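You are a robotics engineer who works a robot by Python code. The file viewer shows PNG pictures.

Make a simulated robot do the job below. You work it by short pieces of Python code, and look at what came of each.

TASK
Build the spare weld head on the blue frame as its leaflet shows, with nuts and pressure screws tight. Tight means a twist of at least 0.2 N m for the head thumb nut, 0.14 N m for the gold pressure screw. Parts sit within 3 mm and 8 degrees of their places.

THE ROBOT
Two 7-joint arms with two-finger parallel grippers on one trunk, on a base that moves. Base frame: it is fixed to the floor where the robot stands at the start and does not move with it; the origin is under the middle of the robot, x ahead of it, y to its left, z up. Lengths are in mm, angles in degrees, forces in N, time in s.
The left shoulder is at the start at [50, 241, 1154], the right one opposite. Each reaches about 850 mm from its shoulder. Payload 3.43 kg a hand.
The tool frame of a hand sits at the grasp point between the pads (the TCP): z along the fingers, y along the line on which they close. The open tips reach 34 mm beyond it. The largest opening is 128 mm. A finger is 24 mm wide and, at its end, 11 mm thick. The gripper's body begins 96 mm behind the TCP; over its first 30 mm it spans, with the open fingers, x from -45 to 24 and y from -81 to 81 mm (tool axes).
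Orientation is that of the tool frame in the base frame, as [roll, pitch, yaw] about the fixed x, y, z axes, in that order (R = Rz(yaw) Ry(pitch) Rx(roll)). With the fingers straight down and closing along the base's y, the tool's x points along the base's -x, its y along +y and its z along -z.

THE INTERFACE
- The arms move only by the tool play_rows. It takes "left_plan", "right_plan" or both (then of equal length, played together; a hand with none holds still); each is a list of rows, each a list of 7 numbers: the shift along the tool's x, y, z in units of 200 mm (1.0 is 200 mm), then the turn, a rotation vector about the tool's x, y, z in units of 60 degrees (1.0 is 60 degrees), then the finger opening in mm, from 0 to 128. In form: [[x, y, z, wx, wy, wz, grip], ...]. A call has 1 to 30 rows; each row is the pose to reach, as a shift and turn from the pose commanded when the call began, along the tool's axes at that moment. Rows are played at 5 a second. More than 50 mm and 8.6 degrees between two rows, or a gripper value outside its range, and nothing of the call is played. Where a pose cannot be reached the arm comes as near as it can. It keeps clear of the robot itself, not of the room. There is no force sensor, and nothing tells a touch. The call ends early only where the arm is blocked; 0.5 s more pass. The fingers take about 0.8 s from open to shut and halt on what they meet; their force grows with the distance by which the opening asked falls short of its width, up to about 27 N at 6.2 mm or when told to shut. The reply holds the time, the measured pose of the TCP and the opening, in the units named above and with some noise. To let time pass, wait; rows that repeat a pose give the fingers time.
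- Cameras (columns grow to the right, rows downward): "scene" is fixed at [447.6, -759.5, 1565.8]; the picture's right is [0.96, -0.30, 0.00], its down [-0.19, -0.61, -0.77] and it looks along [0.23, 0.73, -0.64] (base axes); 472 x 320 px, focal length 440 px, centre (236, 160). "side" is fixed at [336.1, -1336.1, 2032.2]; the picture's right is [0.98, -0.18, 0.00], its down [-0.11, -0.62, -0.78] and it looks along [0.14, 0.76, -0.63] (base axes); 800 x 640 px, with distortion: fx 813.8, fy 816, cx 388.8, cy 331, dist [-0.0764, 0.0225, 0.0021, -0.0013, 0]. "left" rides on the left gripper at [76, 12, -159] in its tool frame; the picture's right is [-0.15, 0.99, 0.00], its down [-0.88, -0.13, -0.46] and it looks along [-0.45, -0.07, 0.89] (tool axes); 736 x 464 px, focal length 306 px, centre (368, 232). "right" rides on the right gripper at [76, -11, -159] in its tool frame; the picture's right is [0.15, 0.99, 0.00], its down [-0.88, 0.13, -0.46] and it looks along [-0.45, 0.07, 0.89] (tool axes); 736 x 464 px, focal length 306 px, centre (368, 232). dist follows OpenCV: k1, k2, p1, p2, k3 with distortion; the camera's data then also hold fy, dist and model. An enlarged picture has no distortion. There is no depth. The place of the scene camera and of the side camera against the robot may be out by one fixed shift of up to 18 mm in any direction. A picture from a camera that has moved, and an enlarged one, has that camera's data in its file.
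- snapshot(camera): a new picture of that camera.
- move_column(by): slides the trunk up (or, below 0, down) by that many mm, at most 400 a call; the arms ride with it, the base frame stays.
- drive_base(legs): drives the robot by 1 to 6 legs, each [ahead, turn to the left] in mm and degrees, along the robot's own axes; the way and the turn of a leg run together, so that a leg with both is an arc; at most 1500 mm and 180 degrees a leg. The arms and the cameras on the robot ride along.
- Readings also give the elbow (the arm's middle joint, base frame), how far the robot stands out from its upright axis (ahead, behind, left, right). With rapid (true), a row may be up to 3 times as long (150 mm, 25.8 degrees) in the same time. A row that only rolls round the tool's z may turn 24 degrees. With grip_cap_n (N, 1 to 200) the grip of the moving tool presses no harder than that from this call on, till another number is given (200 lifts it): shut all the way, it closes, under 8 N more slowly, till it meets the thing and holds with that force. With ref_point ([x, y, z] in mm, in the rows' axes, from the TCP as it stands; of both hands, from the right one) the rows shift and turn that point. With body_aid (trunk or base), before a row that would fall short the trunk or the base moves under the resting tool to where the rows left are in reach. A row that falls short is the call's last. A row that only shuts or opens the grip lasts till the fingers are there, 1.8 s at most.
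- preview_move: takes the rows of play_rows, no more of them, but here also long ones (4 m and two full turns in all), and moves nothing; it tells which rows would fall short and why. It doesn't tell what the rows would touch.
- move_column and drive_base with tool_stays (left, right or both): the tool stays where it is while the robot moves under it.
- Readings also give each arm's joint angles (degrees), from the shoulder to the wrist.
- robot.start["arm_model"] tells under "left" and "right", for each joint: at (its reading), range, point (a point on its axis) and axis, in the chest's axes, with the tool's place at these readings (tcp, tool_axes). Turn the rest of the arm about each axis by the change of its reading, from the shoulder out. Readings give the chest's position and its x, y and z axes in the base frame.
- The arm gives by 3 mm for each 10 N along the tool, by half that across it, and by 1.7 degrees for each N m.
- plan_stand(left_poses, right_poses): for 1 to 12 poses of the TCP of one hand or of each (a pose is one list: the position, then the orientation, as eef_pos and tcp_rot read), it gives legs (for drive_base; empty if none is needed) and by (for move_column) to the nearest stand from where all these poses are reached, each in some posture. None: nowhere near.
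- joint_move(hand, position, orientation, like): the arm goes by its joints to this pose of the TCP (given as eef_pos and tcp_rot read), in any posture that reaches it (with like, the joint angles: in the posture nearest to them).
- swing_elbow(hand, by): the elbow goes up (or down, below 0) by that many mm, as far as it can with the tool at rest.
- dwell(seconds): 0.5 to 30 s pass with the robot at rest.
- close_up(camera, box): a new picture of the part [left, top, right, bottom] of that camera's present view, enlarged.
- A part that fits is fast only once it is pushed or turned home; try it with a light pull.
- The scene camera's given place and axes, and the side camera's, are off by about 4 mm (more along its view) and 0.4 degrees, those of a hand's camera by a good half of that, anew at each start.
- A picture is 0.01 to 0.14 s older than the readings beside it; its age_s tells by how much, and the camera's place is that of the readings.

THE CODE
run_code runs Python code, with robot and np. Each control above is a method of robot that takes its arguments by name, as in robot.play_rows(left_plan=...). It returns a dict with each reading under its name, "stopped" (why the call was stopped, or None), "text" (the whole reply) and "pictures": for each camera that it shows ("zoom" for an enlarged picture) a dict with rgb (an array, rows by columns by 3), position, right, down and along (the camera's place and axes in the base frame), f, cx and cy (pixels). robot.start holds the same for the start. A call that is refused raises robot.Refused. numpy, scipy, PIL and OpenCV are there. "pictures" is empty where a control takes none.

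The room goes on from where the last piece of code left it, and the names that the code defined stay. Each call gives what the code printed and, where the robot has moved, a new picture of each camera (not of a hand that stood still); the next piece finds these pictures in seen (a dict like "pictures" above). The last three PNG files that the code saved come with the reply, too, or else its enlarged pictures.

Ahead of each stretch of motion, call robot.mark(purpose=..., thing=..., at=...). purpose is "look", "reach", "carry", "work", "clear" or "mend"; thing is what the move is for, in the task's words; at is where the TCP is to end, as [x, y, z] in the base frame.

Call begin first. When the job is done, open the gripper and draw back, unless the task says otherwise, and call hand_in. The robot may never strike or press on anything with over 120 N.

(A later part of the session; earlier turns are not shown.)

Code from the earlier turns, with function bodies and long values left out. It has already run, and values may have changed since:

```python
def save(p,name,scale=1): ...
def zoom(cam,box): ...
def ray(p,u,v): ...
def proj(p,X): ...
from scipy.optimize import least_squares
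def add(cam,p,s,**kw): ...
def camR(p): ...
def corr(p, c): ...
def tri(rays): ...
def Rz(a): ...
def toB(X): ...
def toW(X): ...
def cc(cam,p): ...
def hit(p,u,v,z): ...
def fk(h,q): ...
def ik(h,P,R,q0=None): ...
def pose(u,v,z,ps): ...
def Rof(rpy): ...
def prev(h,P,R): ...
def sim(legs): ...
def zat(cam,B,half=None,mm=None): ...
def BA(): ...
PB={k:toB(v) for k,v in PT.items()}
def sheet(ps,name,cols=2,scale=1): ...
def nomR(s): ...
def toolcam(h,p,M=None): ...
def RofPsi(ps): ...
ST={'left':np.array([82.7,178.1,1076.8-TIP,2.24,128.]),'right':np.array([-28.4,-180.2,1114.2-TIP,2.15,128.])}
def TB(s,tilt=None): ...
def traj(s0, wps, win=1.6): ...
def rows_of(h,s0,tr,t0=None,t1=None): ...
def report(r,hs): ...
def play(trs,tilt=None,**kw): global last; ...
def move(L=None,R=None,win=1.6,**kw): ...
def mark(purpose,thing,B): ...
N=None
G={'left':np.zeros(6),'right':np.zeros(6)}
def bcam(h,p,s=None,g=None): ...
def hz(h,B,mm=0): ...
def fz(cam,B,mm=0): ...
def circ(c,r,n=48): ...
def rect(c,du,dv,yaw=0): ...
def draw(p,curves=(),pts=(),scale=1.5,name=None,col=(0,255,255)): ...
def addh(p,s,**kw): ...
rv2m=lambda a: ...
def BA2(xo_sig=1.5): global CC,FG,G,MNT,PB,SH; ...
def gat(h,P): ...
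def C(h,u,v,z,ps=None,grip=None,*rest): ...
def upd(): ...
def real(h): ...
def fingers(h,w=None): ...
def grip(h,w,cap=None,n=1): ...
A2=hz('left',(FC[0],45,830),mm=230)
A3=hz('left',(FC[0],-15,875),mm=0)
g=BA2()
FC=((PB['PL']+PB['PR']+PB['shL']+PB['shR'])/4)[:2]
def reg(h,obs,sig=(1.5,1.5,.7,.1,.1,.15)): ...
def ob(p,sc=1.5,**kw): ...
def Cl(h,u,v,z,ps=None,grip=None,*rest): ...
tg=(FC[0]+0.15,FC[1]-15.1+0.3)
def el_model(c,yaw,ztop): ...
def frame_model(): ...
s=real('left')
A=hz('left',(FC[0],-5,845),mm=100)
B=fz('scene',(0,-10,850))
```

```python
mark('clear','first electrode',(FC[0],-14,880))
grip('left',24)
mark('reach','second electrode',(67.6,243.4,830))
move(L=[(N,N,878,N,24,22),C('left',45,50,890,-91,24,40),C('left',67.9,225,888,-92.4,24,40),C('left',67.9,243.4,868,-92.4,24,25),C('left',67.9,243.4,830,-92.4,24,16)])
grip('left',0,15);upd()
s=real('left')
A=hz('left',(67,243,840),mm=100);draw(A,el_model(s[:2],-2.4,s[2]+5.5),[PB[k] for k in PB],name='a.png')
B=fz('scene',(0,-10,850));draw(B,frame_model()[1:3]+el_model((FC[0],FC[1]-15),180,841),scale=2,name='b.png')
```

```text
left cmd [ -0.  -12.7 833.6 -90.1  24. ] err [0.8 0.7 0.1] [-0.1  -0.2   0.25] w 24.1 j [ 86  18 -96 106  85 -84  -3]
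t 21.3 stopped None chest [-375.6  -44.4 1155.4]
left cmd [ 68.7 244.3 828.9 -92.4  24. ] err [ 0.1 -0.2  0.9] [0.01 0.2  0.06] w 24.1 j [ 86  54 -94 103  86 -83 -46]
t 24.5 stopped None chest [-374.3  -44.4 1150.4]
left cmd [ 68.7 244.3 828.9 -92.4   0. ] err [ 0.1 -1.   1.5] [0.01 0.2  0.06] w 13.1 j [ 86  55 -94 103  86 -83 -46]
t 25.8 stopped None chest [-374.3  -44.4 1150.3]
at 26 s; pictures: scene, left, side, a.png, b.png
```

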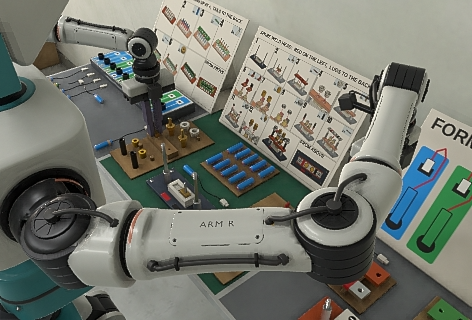

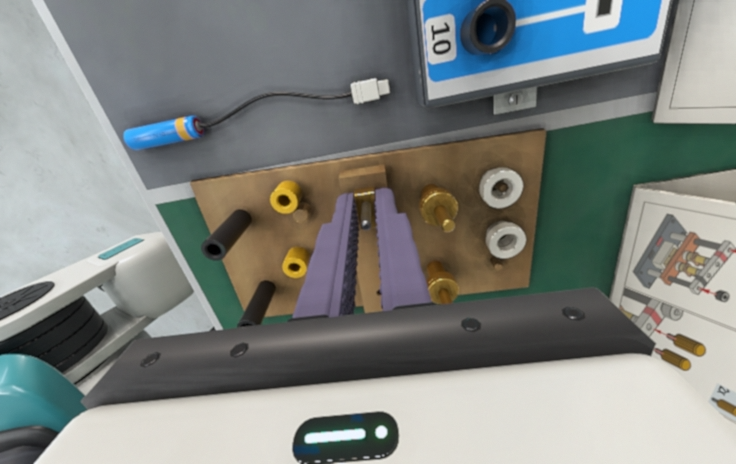

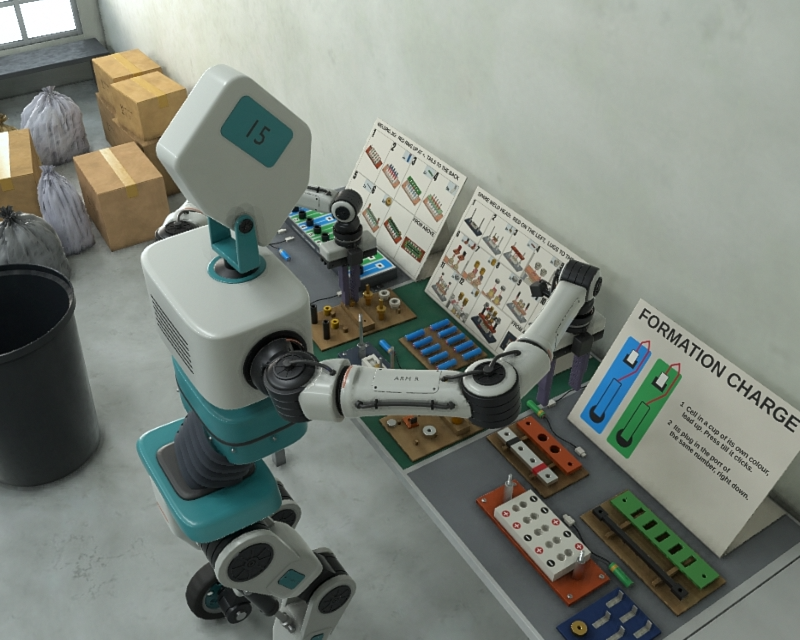

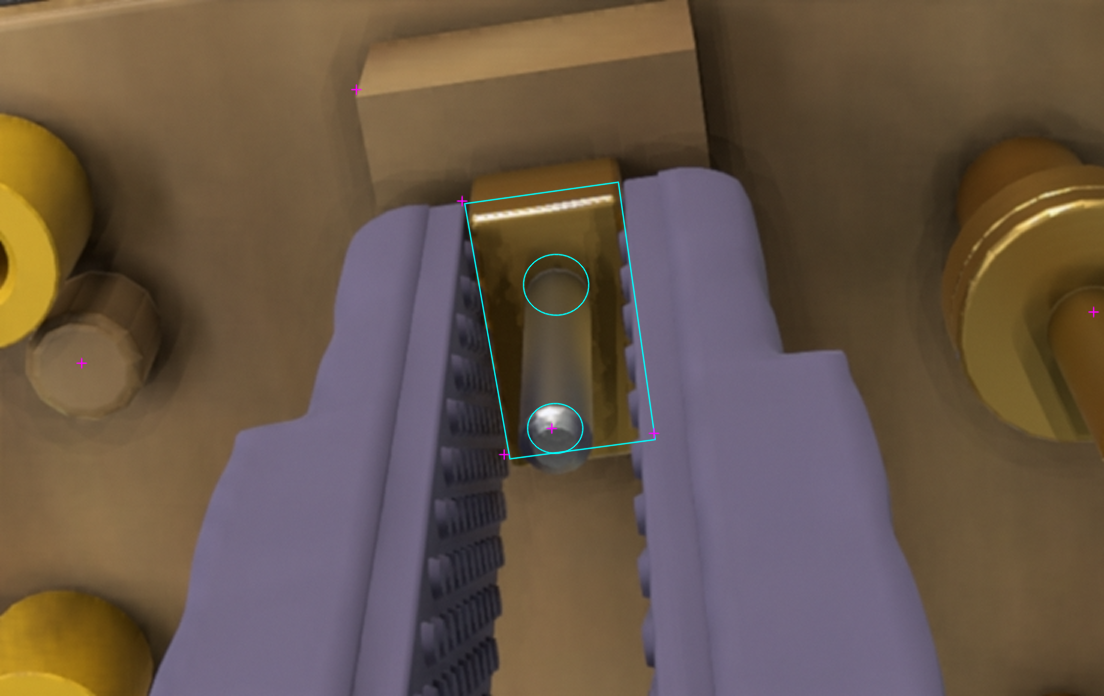

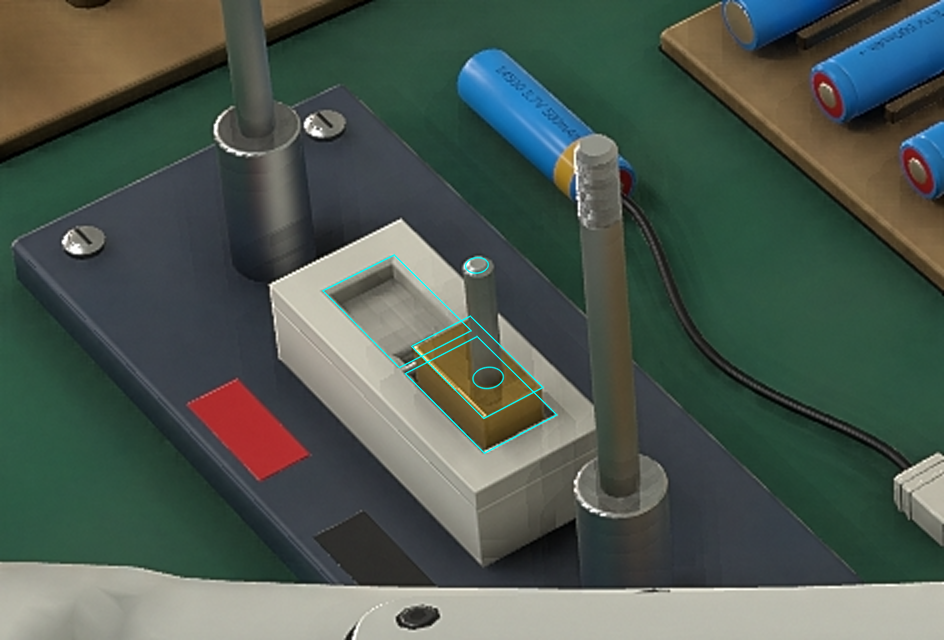

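```python
OB={'postL':(FC[0],FC[1]+66,4,935.5),'postR':(FC[0],FC[1]-66,4,935.5),'shL':(FC[0],FC[1]+66,9,848.3),'shR':(FC[0],FC[1]-66,9,848.3),'pinR':(FC[0],FC[1]-19,3,871.5)}
for k,r_ in dict(slA=7.5,slB=7.5,spA=9,spB=9,plA=3.5,plB=3.5,pfA=11,pfB=11,buA=12,buB=12,pg1=6,pg2=6,pg3=3.5,capA=9.5,capB=9.5,nutA=14,nutB=14,scA=11.5,scB=11.5).items(): OB[k]=(PB[k][0],PB[k][1],r_,PB[k][2])
def clear(h,wps,held=None,skip=(),w=None,win=1.6,s0=None):
    s0=ST[h] if s0 is None else s0
    tr=np.vstack([s0,traj(s0,wps,win)]);t=np.linspace(0,len(tr)-1,8*len(tr));tr=np.stack([np.interp(t,np.arange(len(tr)),tr[:,j]) for j in range(5)],1)
    tr[:,:3]+=gat(h,tr[-1])[:3];out={}
    ww=(tr[:,4] if w is None else np.maximum(tr[:,4],w))/2;a=np.radians(tr[:,3])
    for k,(u,v,r,zt) in OB.items():
        if k in skip: continue
        du,dv=u-tr[:,0],v-tr[:,1];x=-(du*np.cos(a)+dv*np.sin(a));y=np.abs(-du*np.sin(a)+dv*np.cos(a))
        def box(x0,x1,y0,y1,z0):
            dx=np.maximum(np.maximum(x0-x,x-x1),0);dy=np.maximum(np.maximum(y0-y,y-y1),0)
            return np.maximum(np.hypot(dx,dy)-r,tr[:,2]+z0-zt)
        d=np.minimum(np.minimum(box(-12.5,12,ww,ww+11.5,0),box(-13,12.5,ww,ww+17,24)),box(-45,24,-81,81,130))
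        if held: d=np.minimum(d,np.maximum(np.hypot(x,y)-held[0]-r,tr[:,2]-held[1]-zt))
        if d.min()<15: out[k]=round(float(d.min()),1)
    print('rows',len(t)//8-1,'near',out);return out
G['left']=np.array([-1.4,-.7,1.45,-.04,-.12,.1]);tg=(FC[0],FC[1]+15.1+0.9)
wp=[(N,N,864,N,0,14),Cl('left',62,200,878,-92,0,35),Cl('left',48,35,878,-90,0,35),Cl('left',*tg,866,-90,0,25)]
c=clear('left',wp,held=(15,20),w=14)
assert min(c.values())>3
mark('carry','second electrode into the left pocket',(*tg,835))
move(L=wp);s=real('left')
A=hz('left',(FC[0],45,830),mm=200);draw(A,frame_model()+el_model(s[:2]+[0,-.9],0,s[2]+5.5),name='a.png')
```

```text
rows 13 near {'pfA': 13.8}
left cmd [ -0.5  18.1 864.6 -90.1   0. ] err [-1.7  0.5  0.1] [-0.3   0.1  -0.04] w 13.1 j [ 89  24 -93 111  88 -87  -5]
t 28.8 stopped None chest [-375.8  -43.7 1156.1]
at 29 s; pictures: scene, left, side, a.png
```

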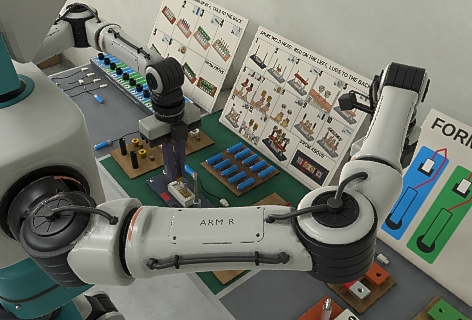

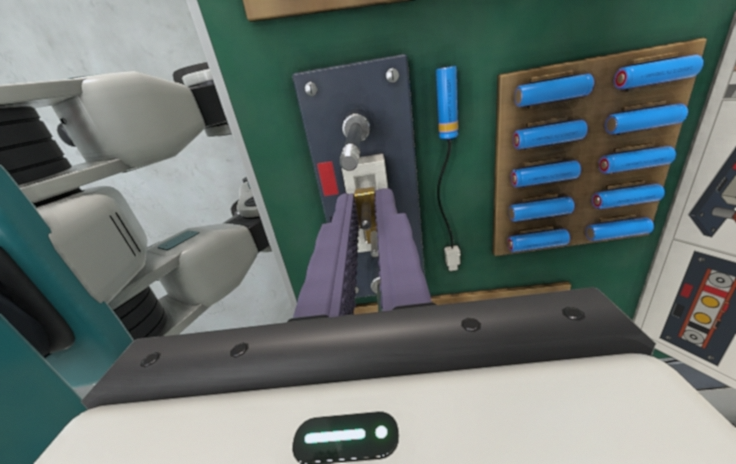

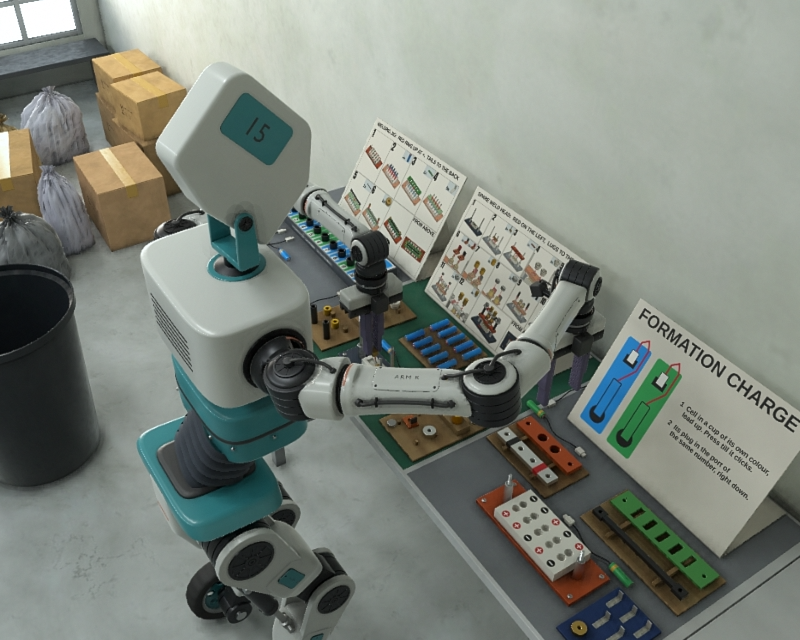

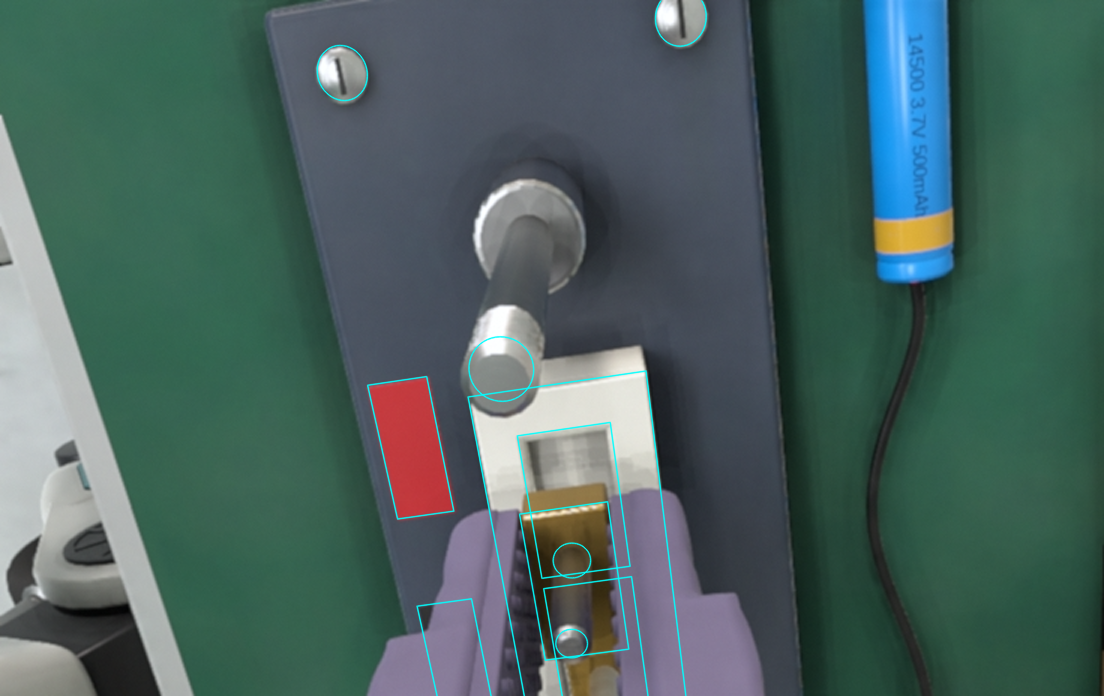

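```python
move(L=[Cl('left',tg[0]-.2,tg[1],857,-90,0,10),Cl('left',tg[0]-.2,tg[1],834.6,-90,0,7)]);s=real('left')
A=hz('left',(FC[0],25,835),mm=130);draw(A,frame_model()+el_model(s[:2]+[0,-.9],0,s[2]+5.5),name='a.png')
B=fz('scene',(0,0,850));draw(B,el_model((FC[0],FC[1]-15),180,841)+el_model((FC[0],FC[1]+15),0,841)+[circ([FC[0],FC[1]-66,935.5],3.2)],scale=2,name='b.png')
```

```text
left cmd [ -0.7  18.1 833.2 -90.1   0. ] err [0.7 0.8 1.1] [-0.   -0.2   0.06] w 13.1 j [ 86  23 -96 110  84 -85  -5]
t 30.3 stopped None chest [-375.7  -43.6 1156.1]
at 30 s; pictures: scene, left, side, a.png, b.png
```

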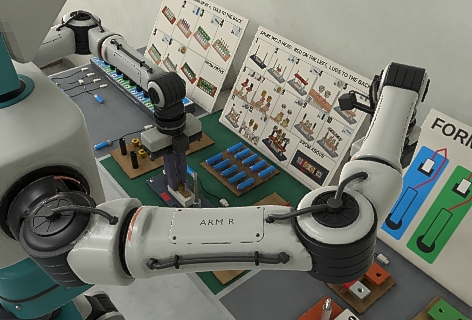

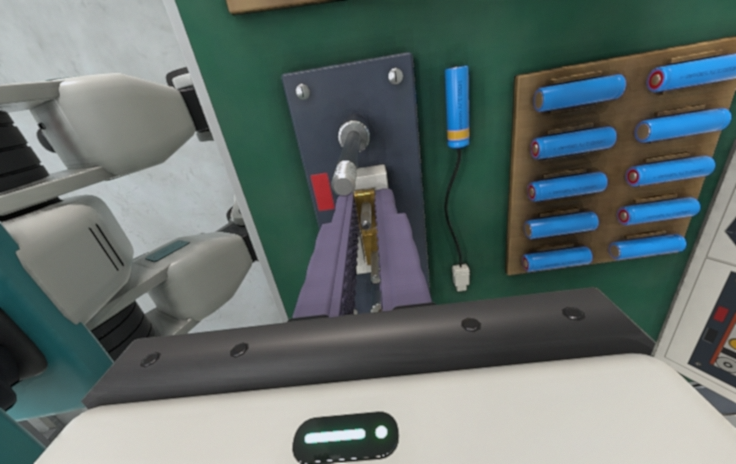

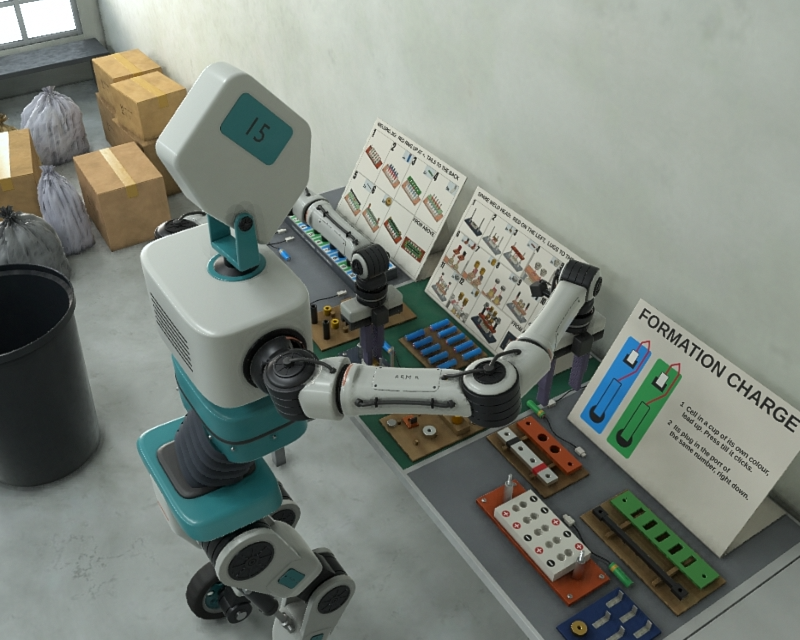

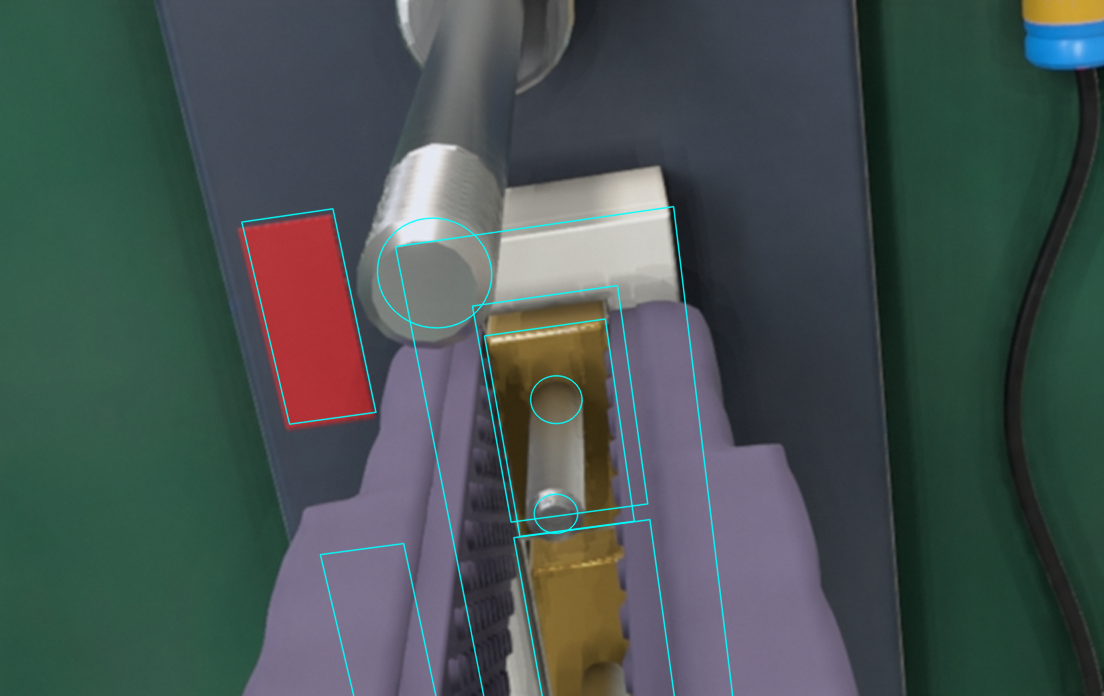

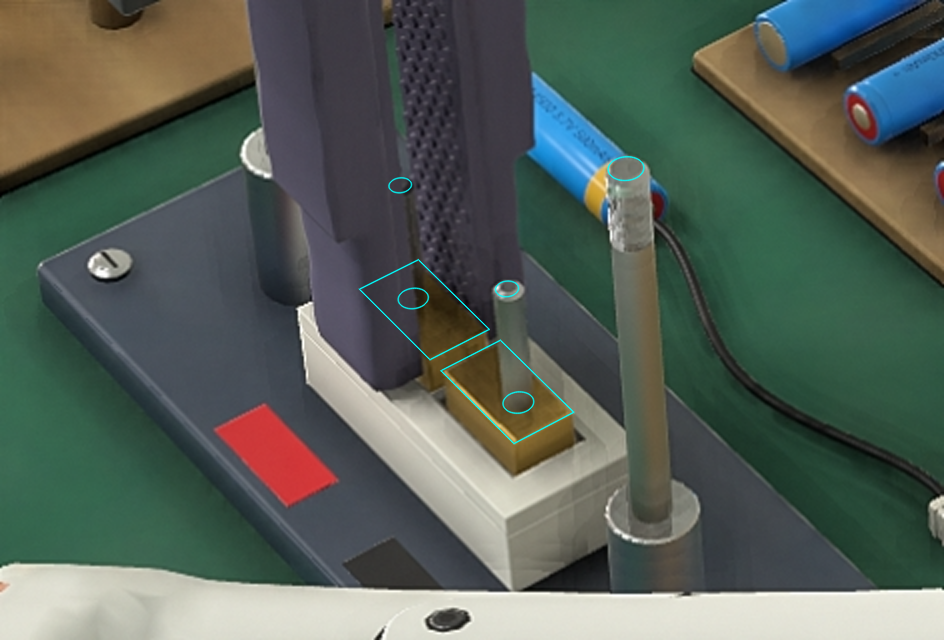

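```python
mark('clear','second electrode',(FC[0],17,880))
grip('left',24)
OB['pinL']=(FC[0],FC[1]+19,3,871.5);OB['postL']=OB['postL'][:3]+(937.5,);OB['postR']=OB['postR'][:3]+(937.5,)
wl=[(N,N,880,N,24,22),C('left',60,38,892,-90,28,40),C('left',150,215,890,-90,34,40),C('left',162,236.8,868,-90,34,25)]
c=clear('left',wl,skip=['pinL']);assert min(c.values(),default=99)>3
mark('reach','orange plate',(178.3,-376.4,817.5))
move(L=wl,R=[C('right',178.3,-376.4,870,-90,50,30),C('right',178.3,-376.4,845,-90,50,16)]);upd()
def plate_model(c,yaw,zt):
    R=Rz(yaw);c3=np.array([c[0],c[1],zt])
    return [rect(c3,38,160,yaw)]+[circ(c3+R@[0,v,0],r) for v,r in((-66,5.2),(66,5.2),(-19,10),(19,10))]
A=hz('right',(178,-370,826),mm=290);draw(A,plate_model((178.3,-376.4),0,825.6)+fingers('right'),[PB[k] for k in('b1','b2','b3','b4')],name='a.png',scale=2)
B=hz('left',(162,230,824),mm=130);draw(B,[circ(PB[k],12) for k in('buA','buB')]+[circ(PB[k],7) for k in('buA','buB')],name='b.png')
```

```text
left cmd [ -0.7  18.1 833.2 -90.1  24. ] err [0.7 0.7 1.1] [-0.   -0.2   0.06] w 24.3 j [ 86  23 -96 110  84 -85  -5]
t 31.1 stopped None chest [-375.7  -43.6 1156.1]
rows 12 near {'plA': 10.5}
left cmd [162.9 237.7 866.8 -90.   34. ] err [-1.3 -1.6 -0.3] [-0.1  -0.    0.16] w 33.0 j [ 87  40 -90  78  88 -88 -54]
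right cmd [ 179.4 -377.3  845.1  -90.    50. ] err [-0.6 -0.7 -0.1] [-0.1  -0.1  -0.19] w 49.6 j [ 90  50 -98  76 -88  82 -62]
t 34.0 stopped None chest [-375.6  -44.8 1161. ]
at 34 s; pictures: scene, right, left, side, a.png, b.png
```

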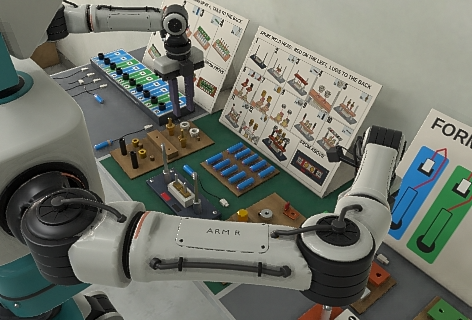

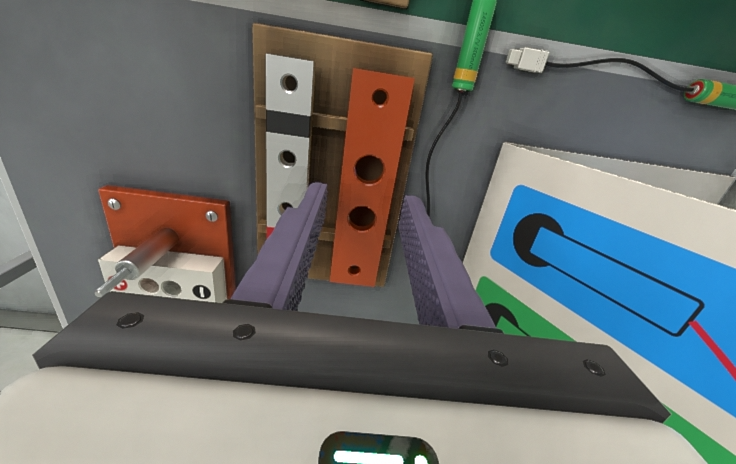

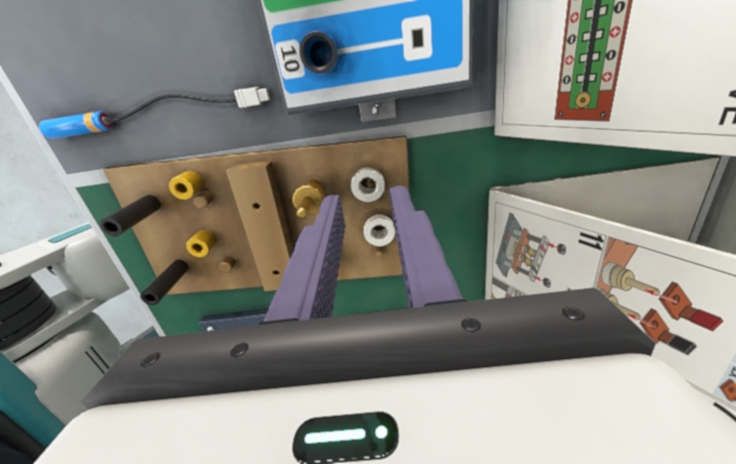

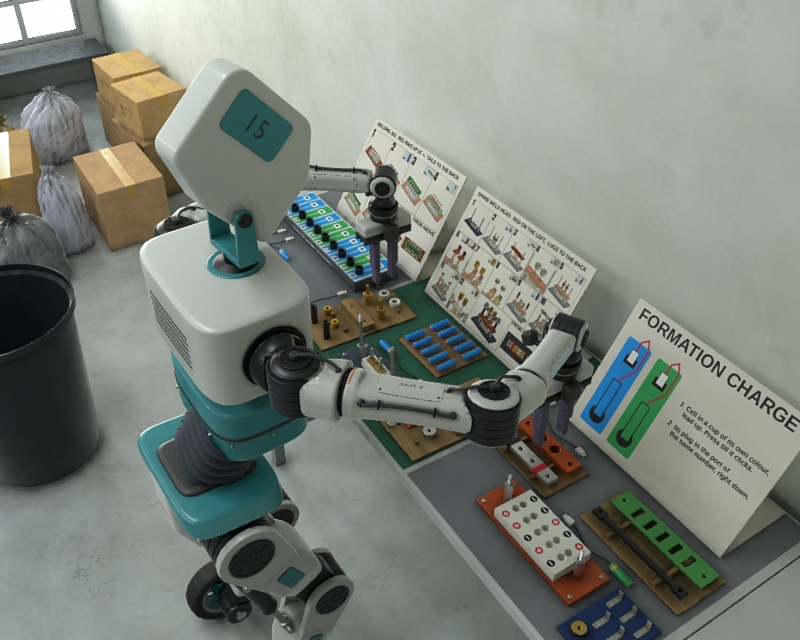

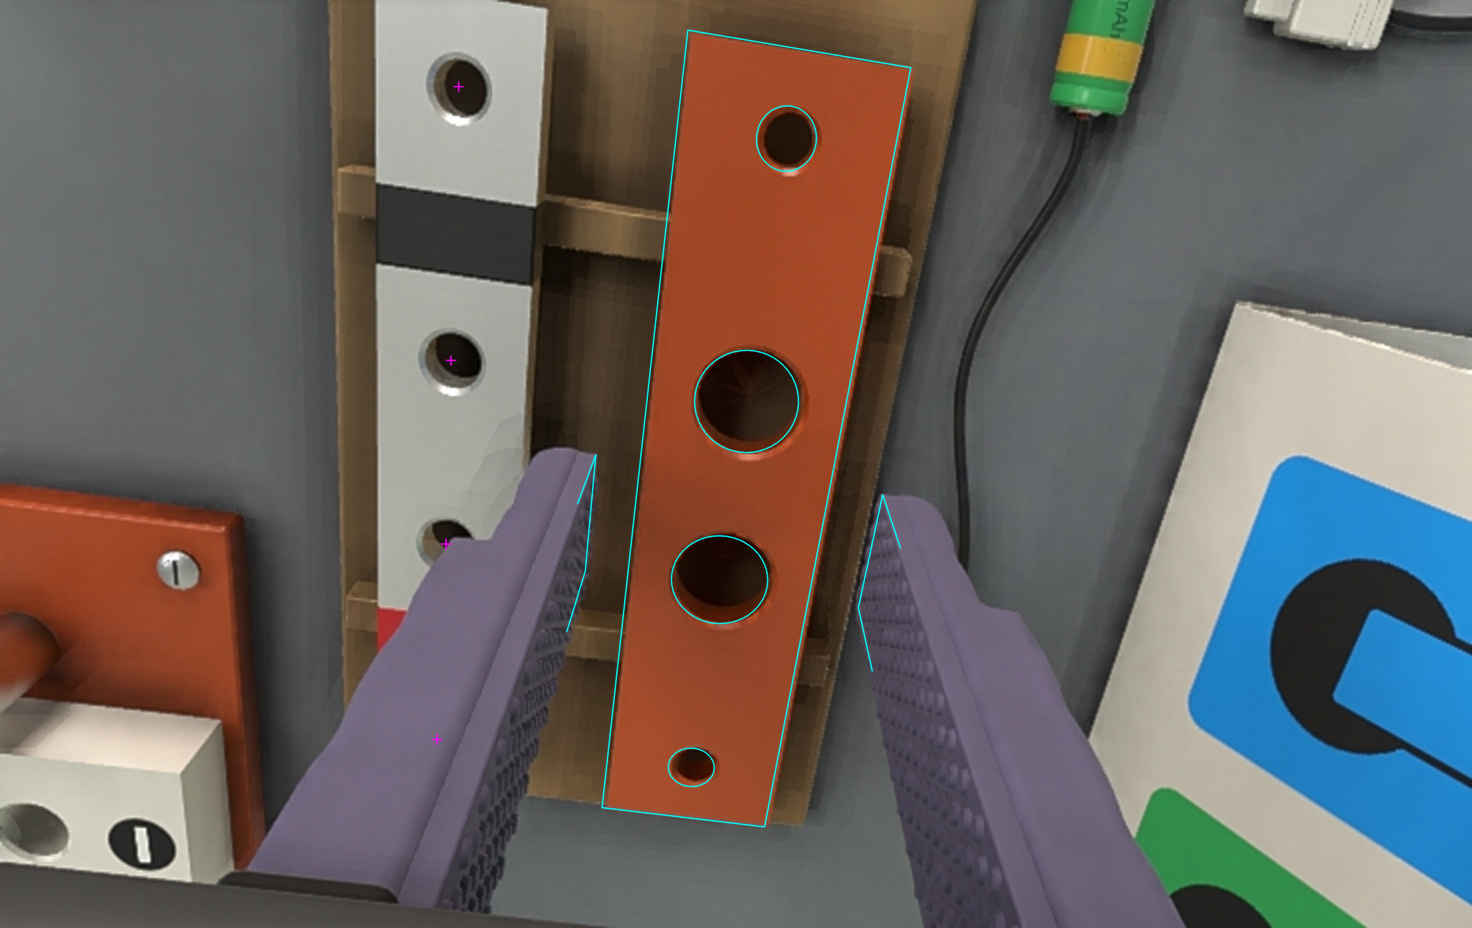

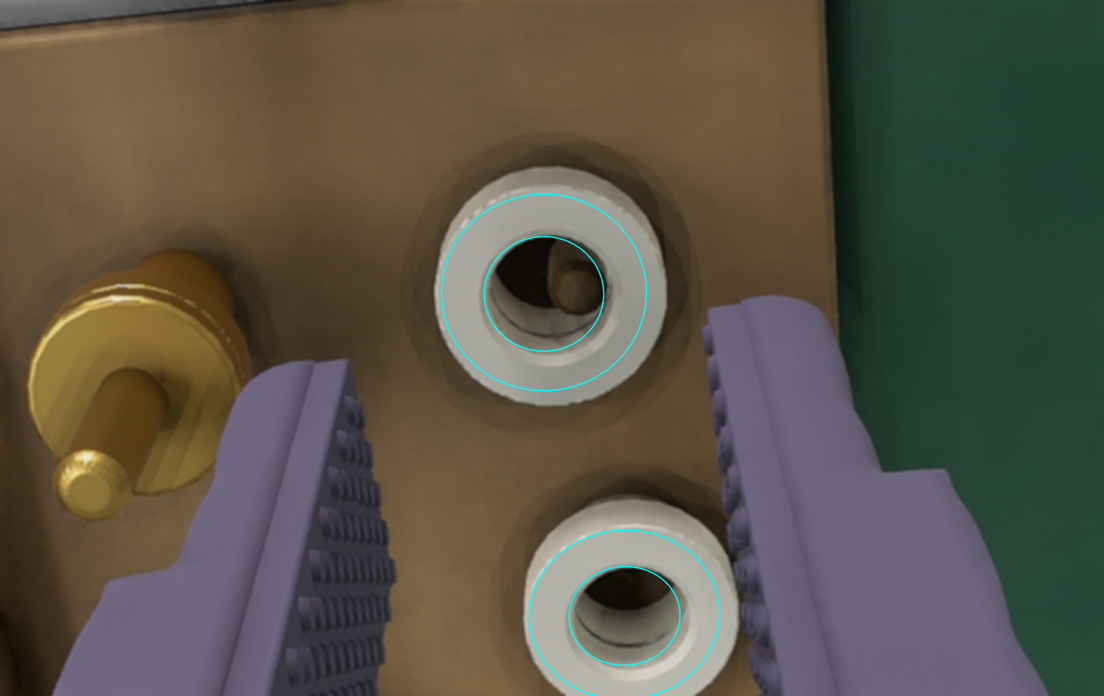

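```python
for k in('buA','buB'): OB[k]=OB[k][:2]+(13.5,823.6)
move(R=[C('right',178.7,-376.5,817.5,-90,48,14)])
grip('right',0,26);upd();s=real('right')
A=hz('right',(178,-365,826),mm=290);draw(A,plate_model(s[:2],s[3]+90,825.6),[PB[k] for k in('b1','b2','b3','b4')],name='a.png',scale=2)
```

```text
right cmd [ 179.8 -377.4  817.6  -90.    48. ] err [-1.5  0.8 -0.3] [ 0.   -0.1   0.21] w 47.8 j [ 87  49 -99  75 -89  79 -62]
t 35.3 stopped None chest [-375.6  -44.7 1161. ]
right cmd [ 179.8 -377.4  817.6  -90.     0. ] err [-1.3  0.6 -0.1] [ 0.   -0.   -0.09] w 37.6 j [ 87  49 -99  75 -89  78 -62]
t 36.2 stopped None chest [-375.6  -44.8 1161. ]
at 36 s; pictures: scene, right, side, a.png
```

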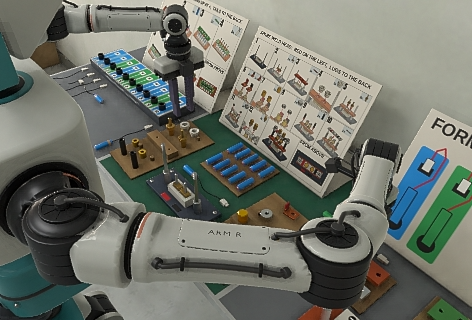

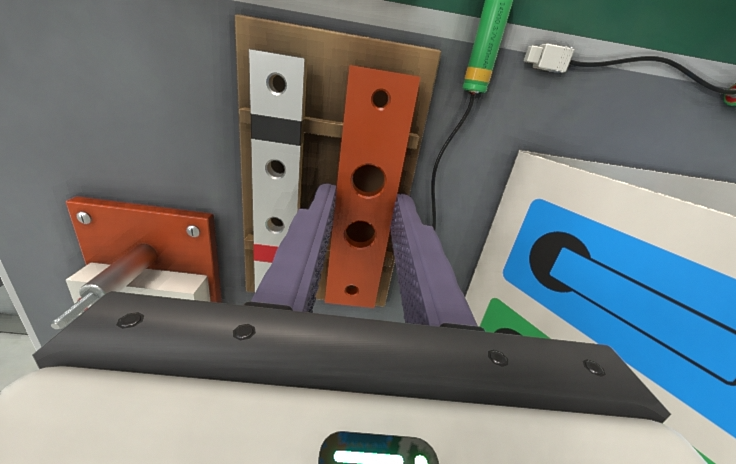

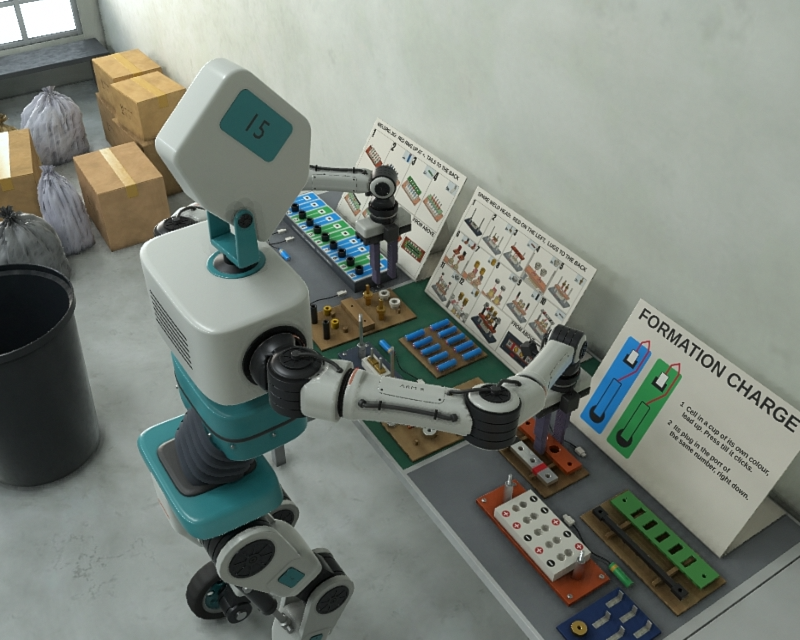

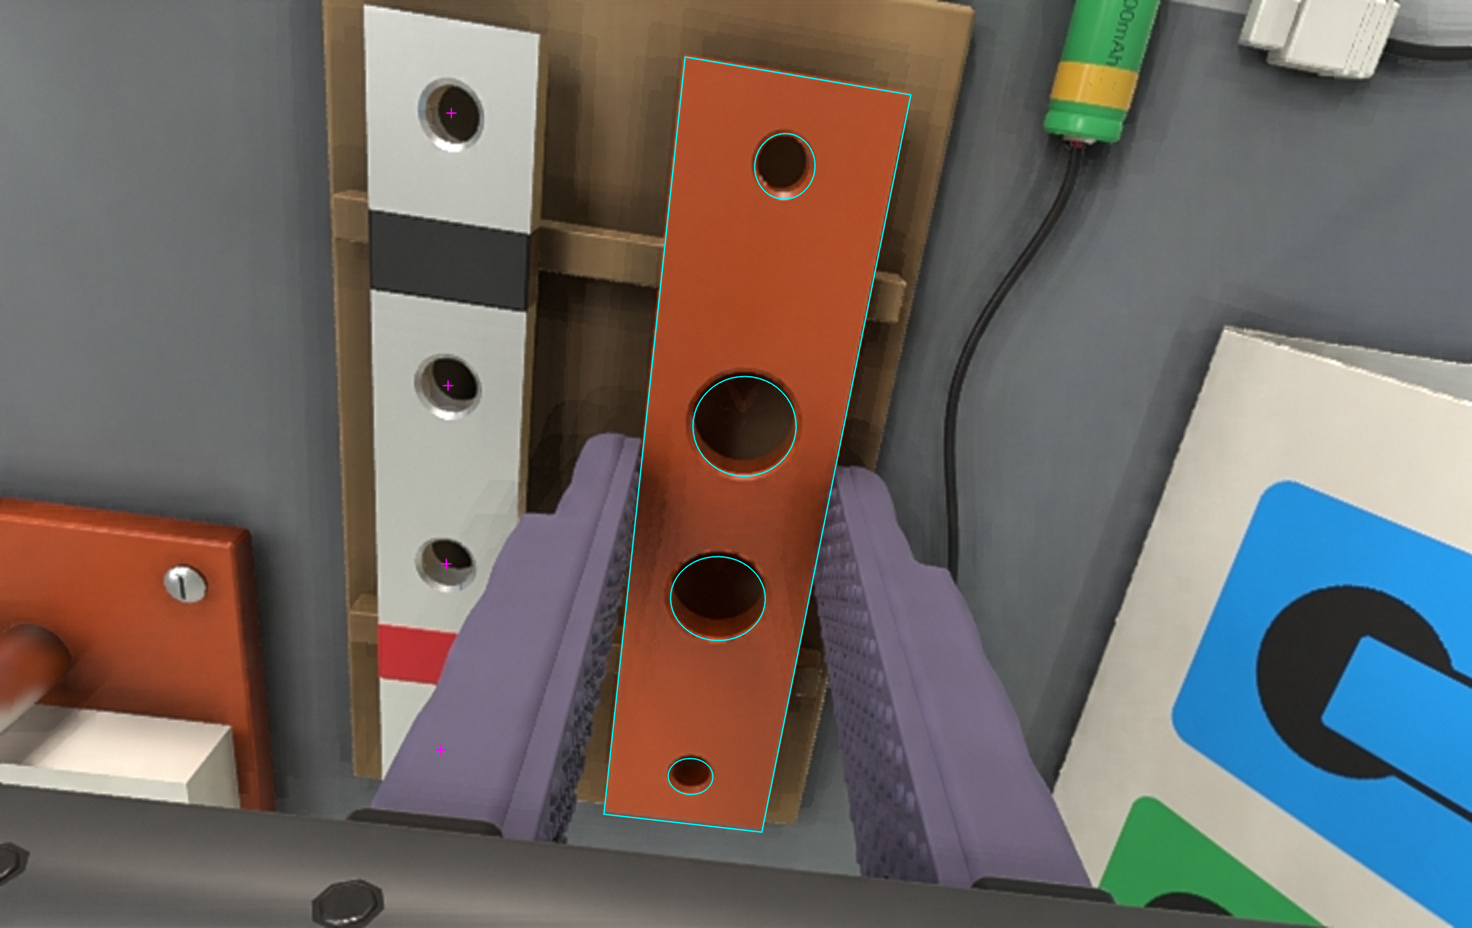

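```python
mark('carry','orange plate onto the posts',(FC[0],FC[1],850))
move(R=[(N,N,850,N,0,18),C('right',70,-140,962,-90,0,42),C('right',FC[0]+6,FC[1]-10,964,-90,0,35),C('right',FC[0],FC[1],949,-90,0,14)]);upd();s=real('right')
A=hz('right',(FC[0],20,900),mm=300);draw(A,plate_model(s[:2],s[3]+90,s[2]+8.1)+frame_model(),name='a.png',scale=2)
A2=hz('right',(FC[0],66,940),mm=0);draw(A2,plate_model(s[:2],s[3]+90,s[2]+8.1)+frame_model(),name='b.png')
B=fz('side',(0,0,930));draw(B,plate_model(s[:2],s[3]+90,s[2]+8.1)+frame_model(),name='c.png')
```

```text
right cmd [ -1.2   0.6 948.1 -90.    0. ] err [-1.8  0.6 -0.3] [ 0.   -0.   -0.09] w 37.6 j [101   9 -91  99 -79  89   2]
t 39.8 stopped None chest [-375.6  -44.7 1160.8]
at 40 s; pictures: scene, right, side, a.png, b.png, c.png
```

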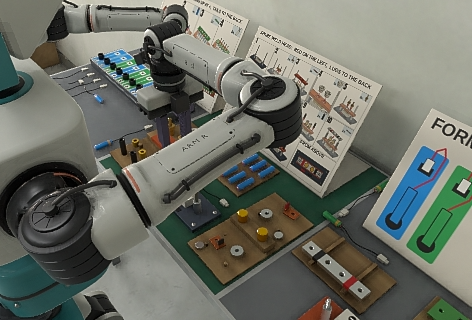

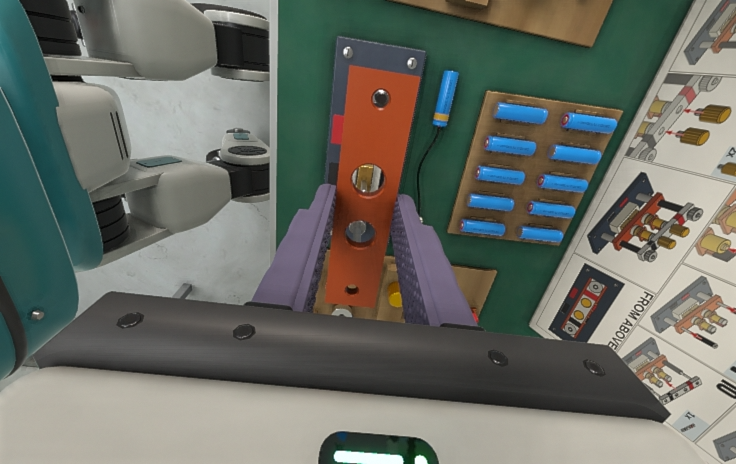

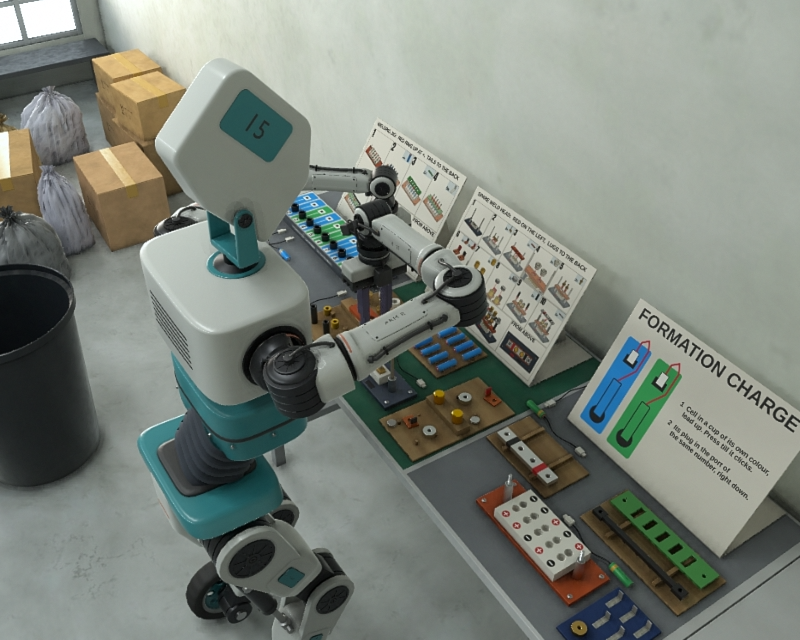

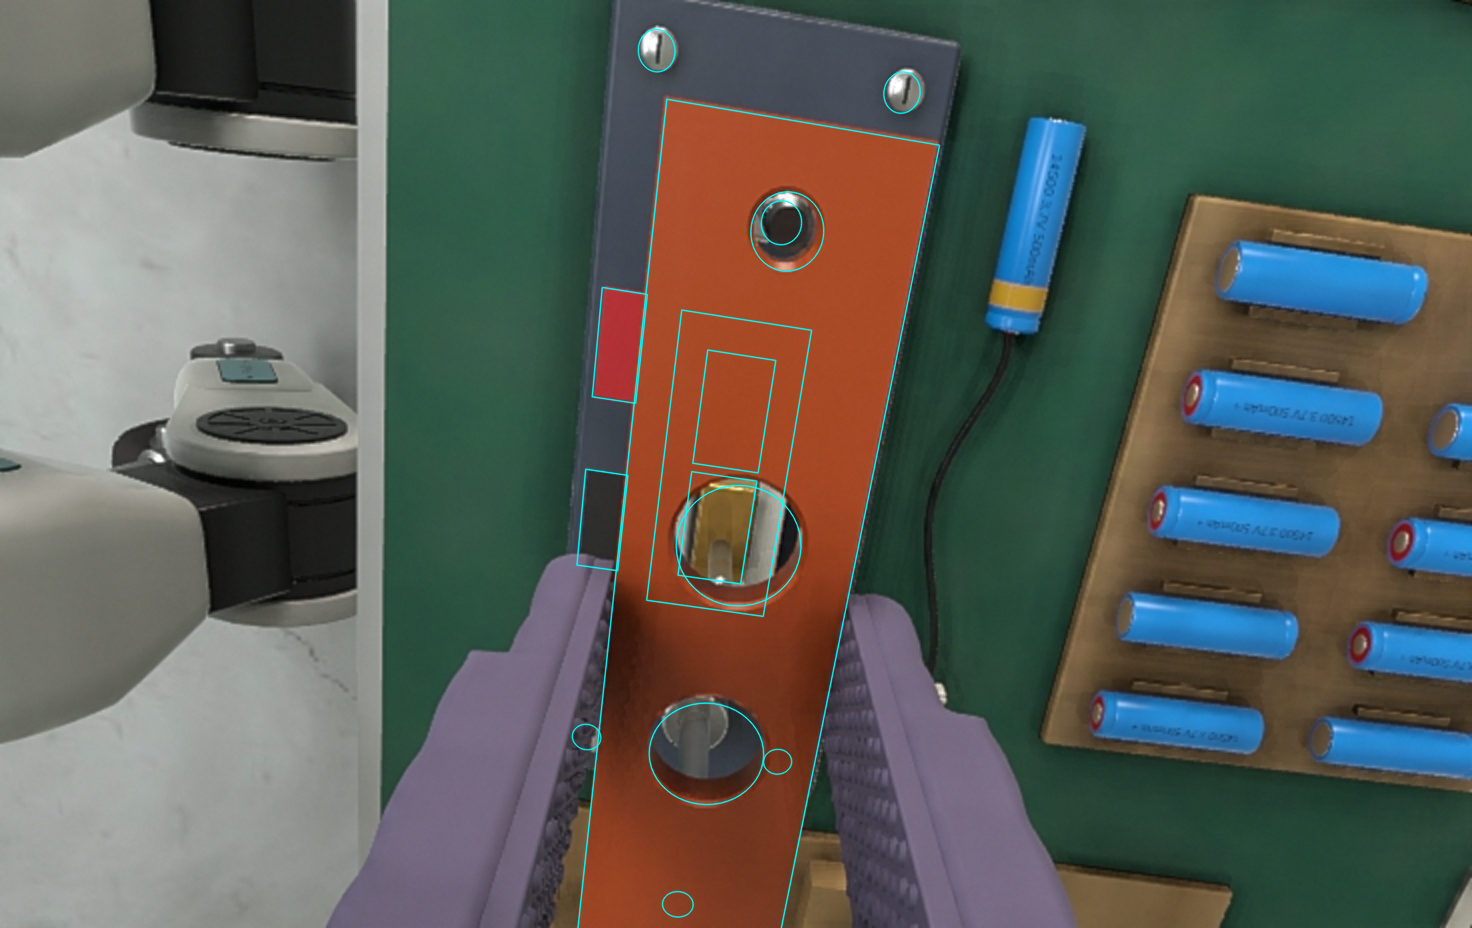

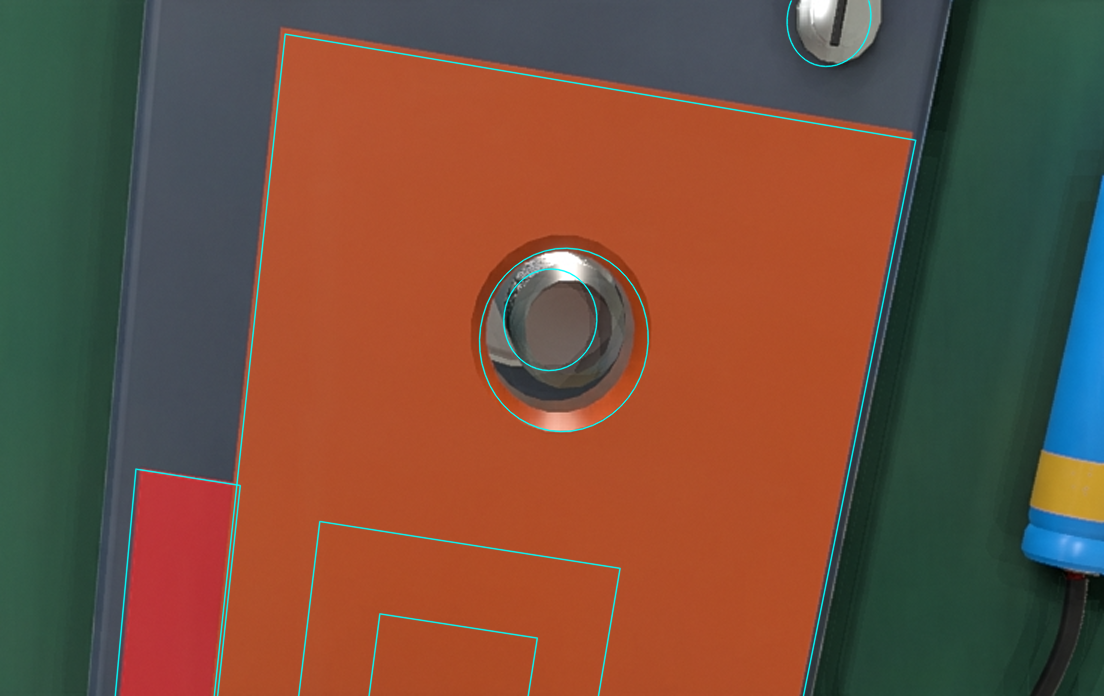

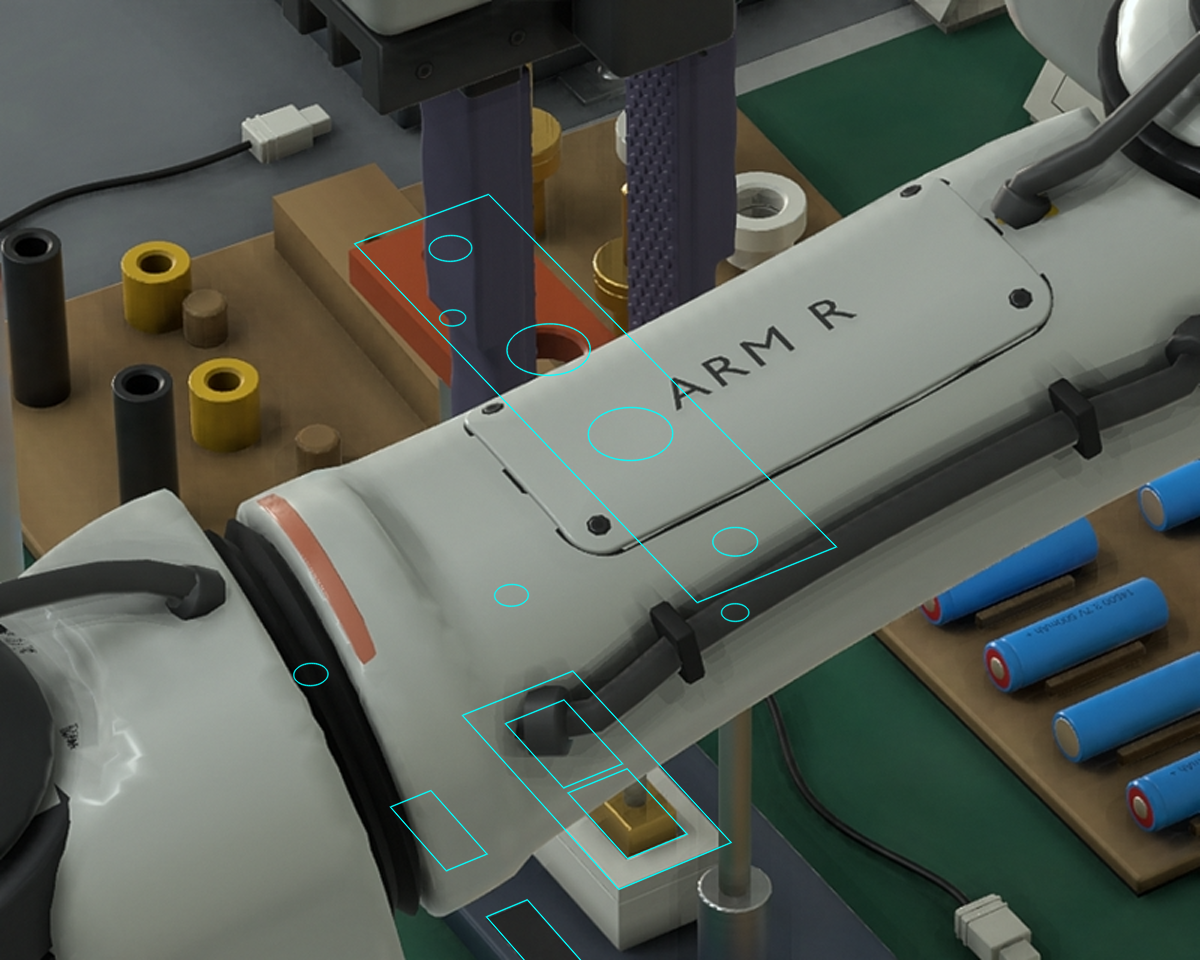

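```python
A3=hz('right',(FC[0],-40,957),mm=0);draw(A3,plate_model(s[:2],s[3]+90,s[2]+8.1)+[circ([FC[0],FC[1]-66,848.3],9)],name='a.png')
A4=hz('right',(FC[0]-10,20,900),mm=0);draw(A4,plate_model(s[:2],s[3]+90,s[2]+8.1)+frame_model()[3:5],name='b.png')
A5=hz('right',(FC[0],93,814),mm=0);draw(A5,frame_model()[3:],name='c.png')
```

```text
at 40 s; pictures: a.png, b.png, c.png
```

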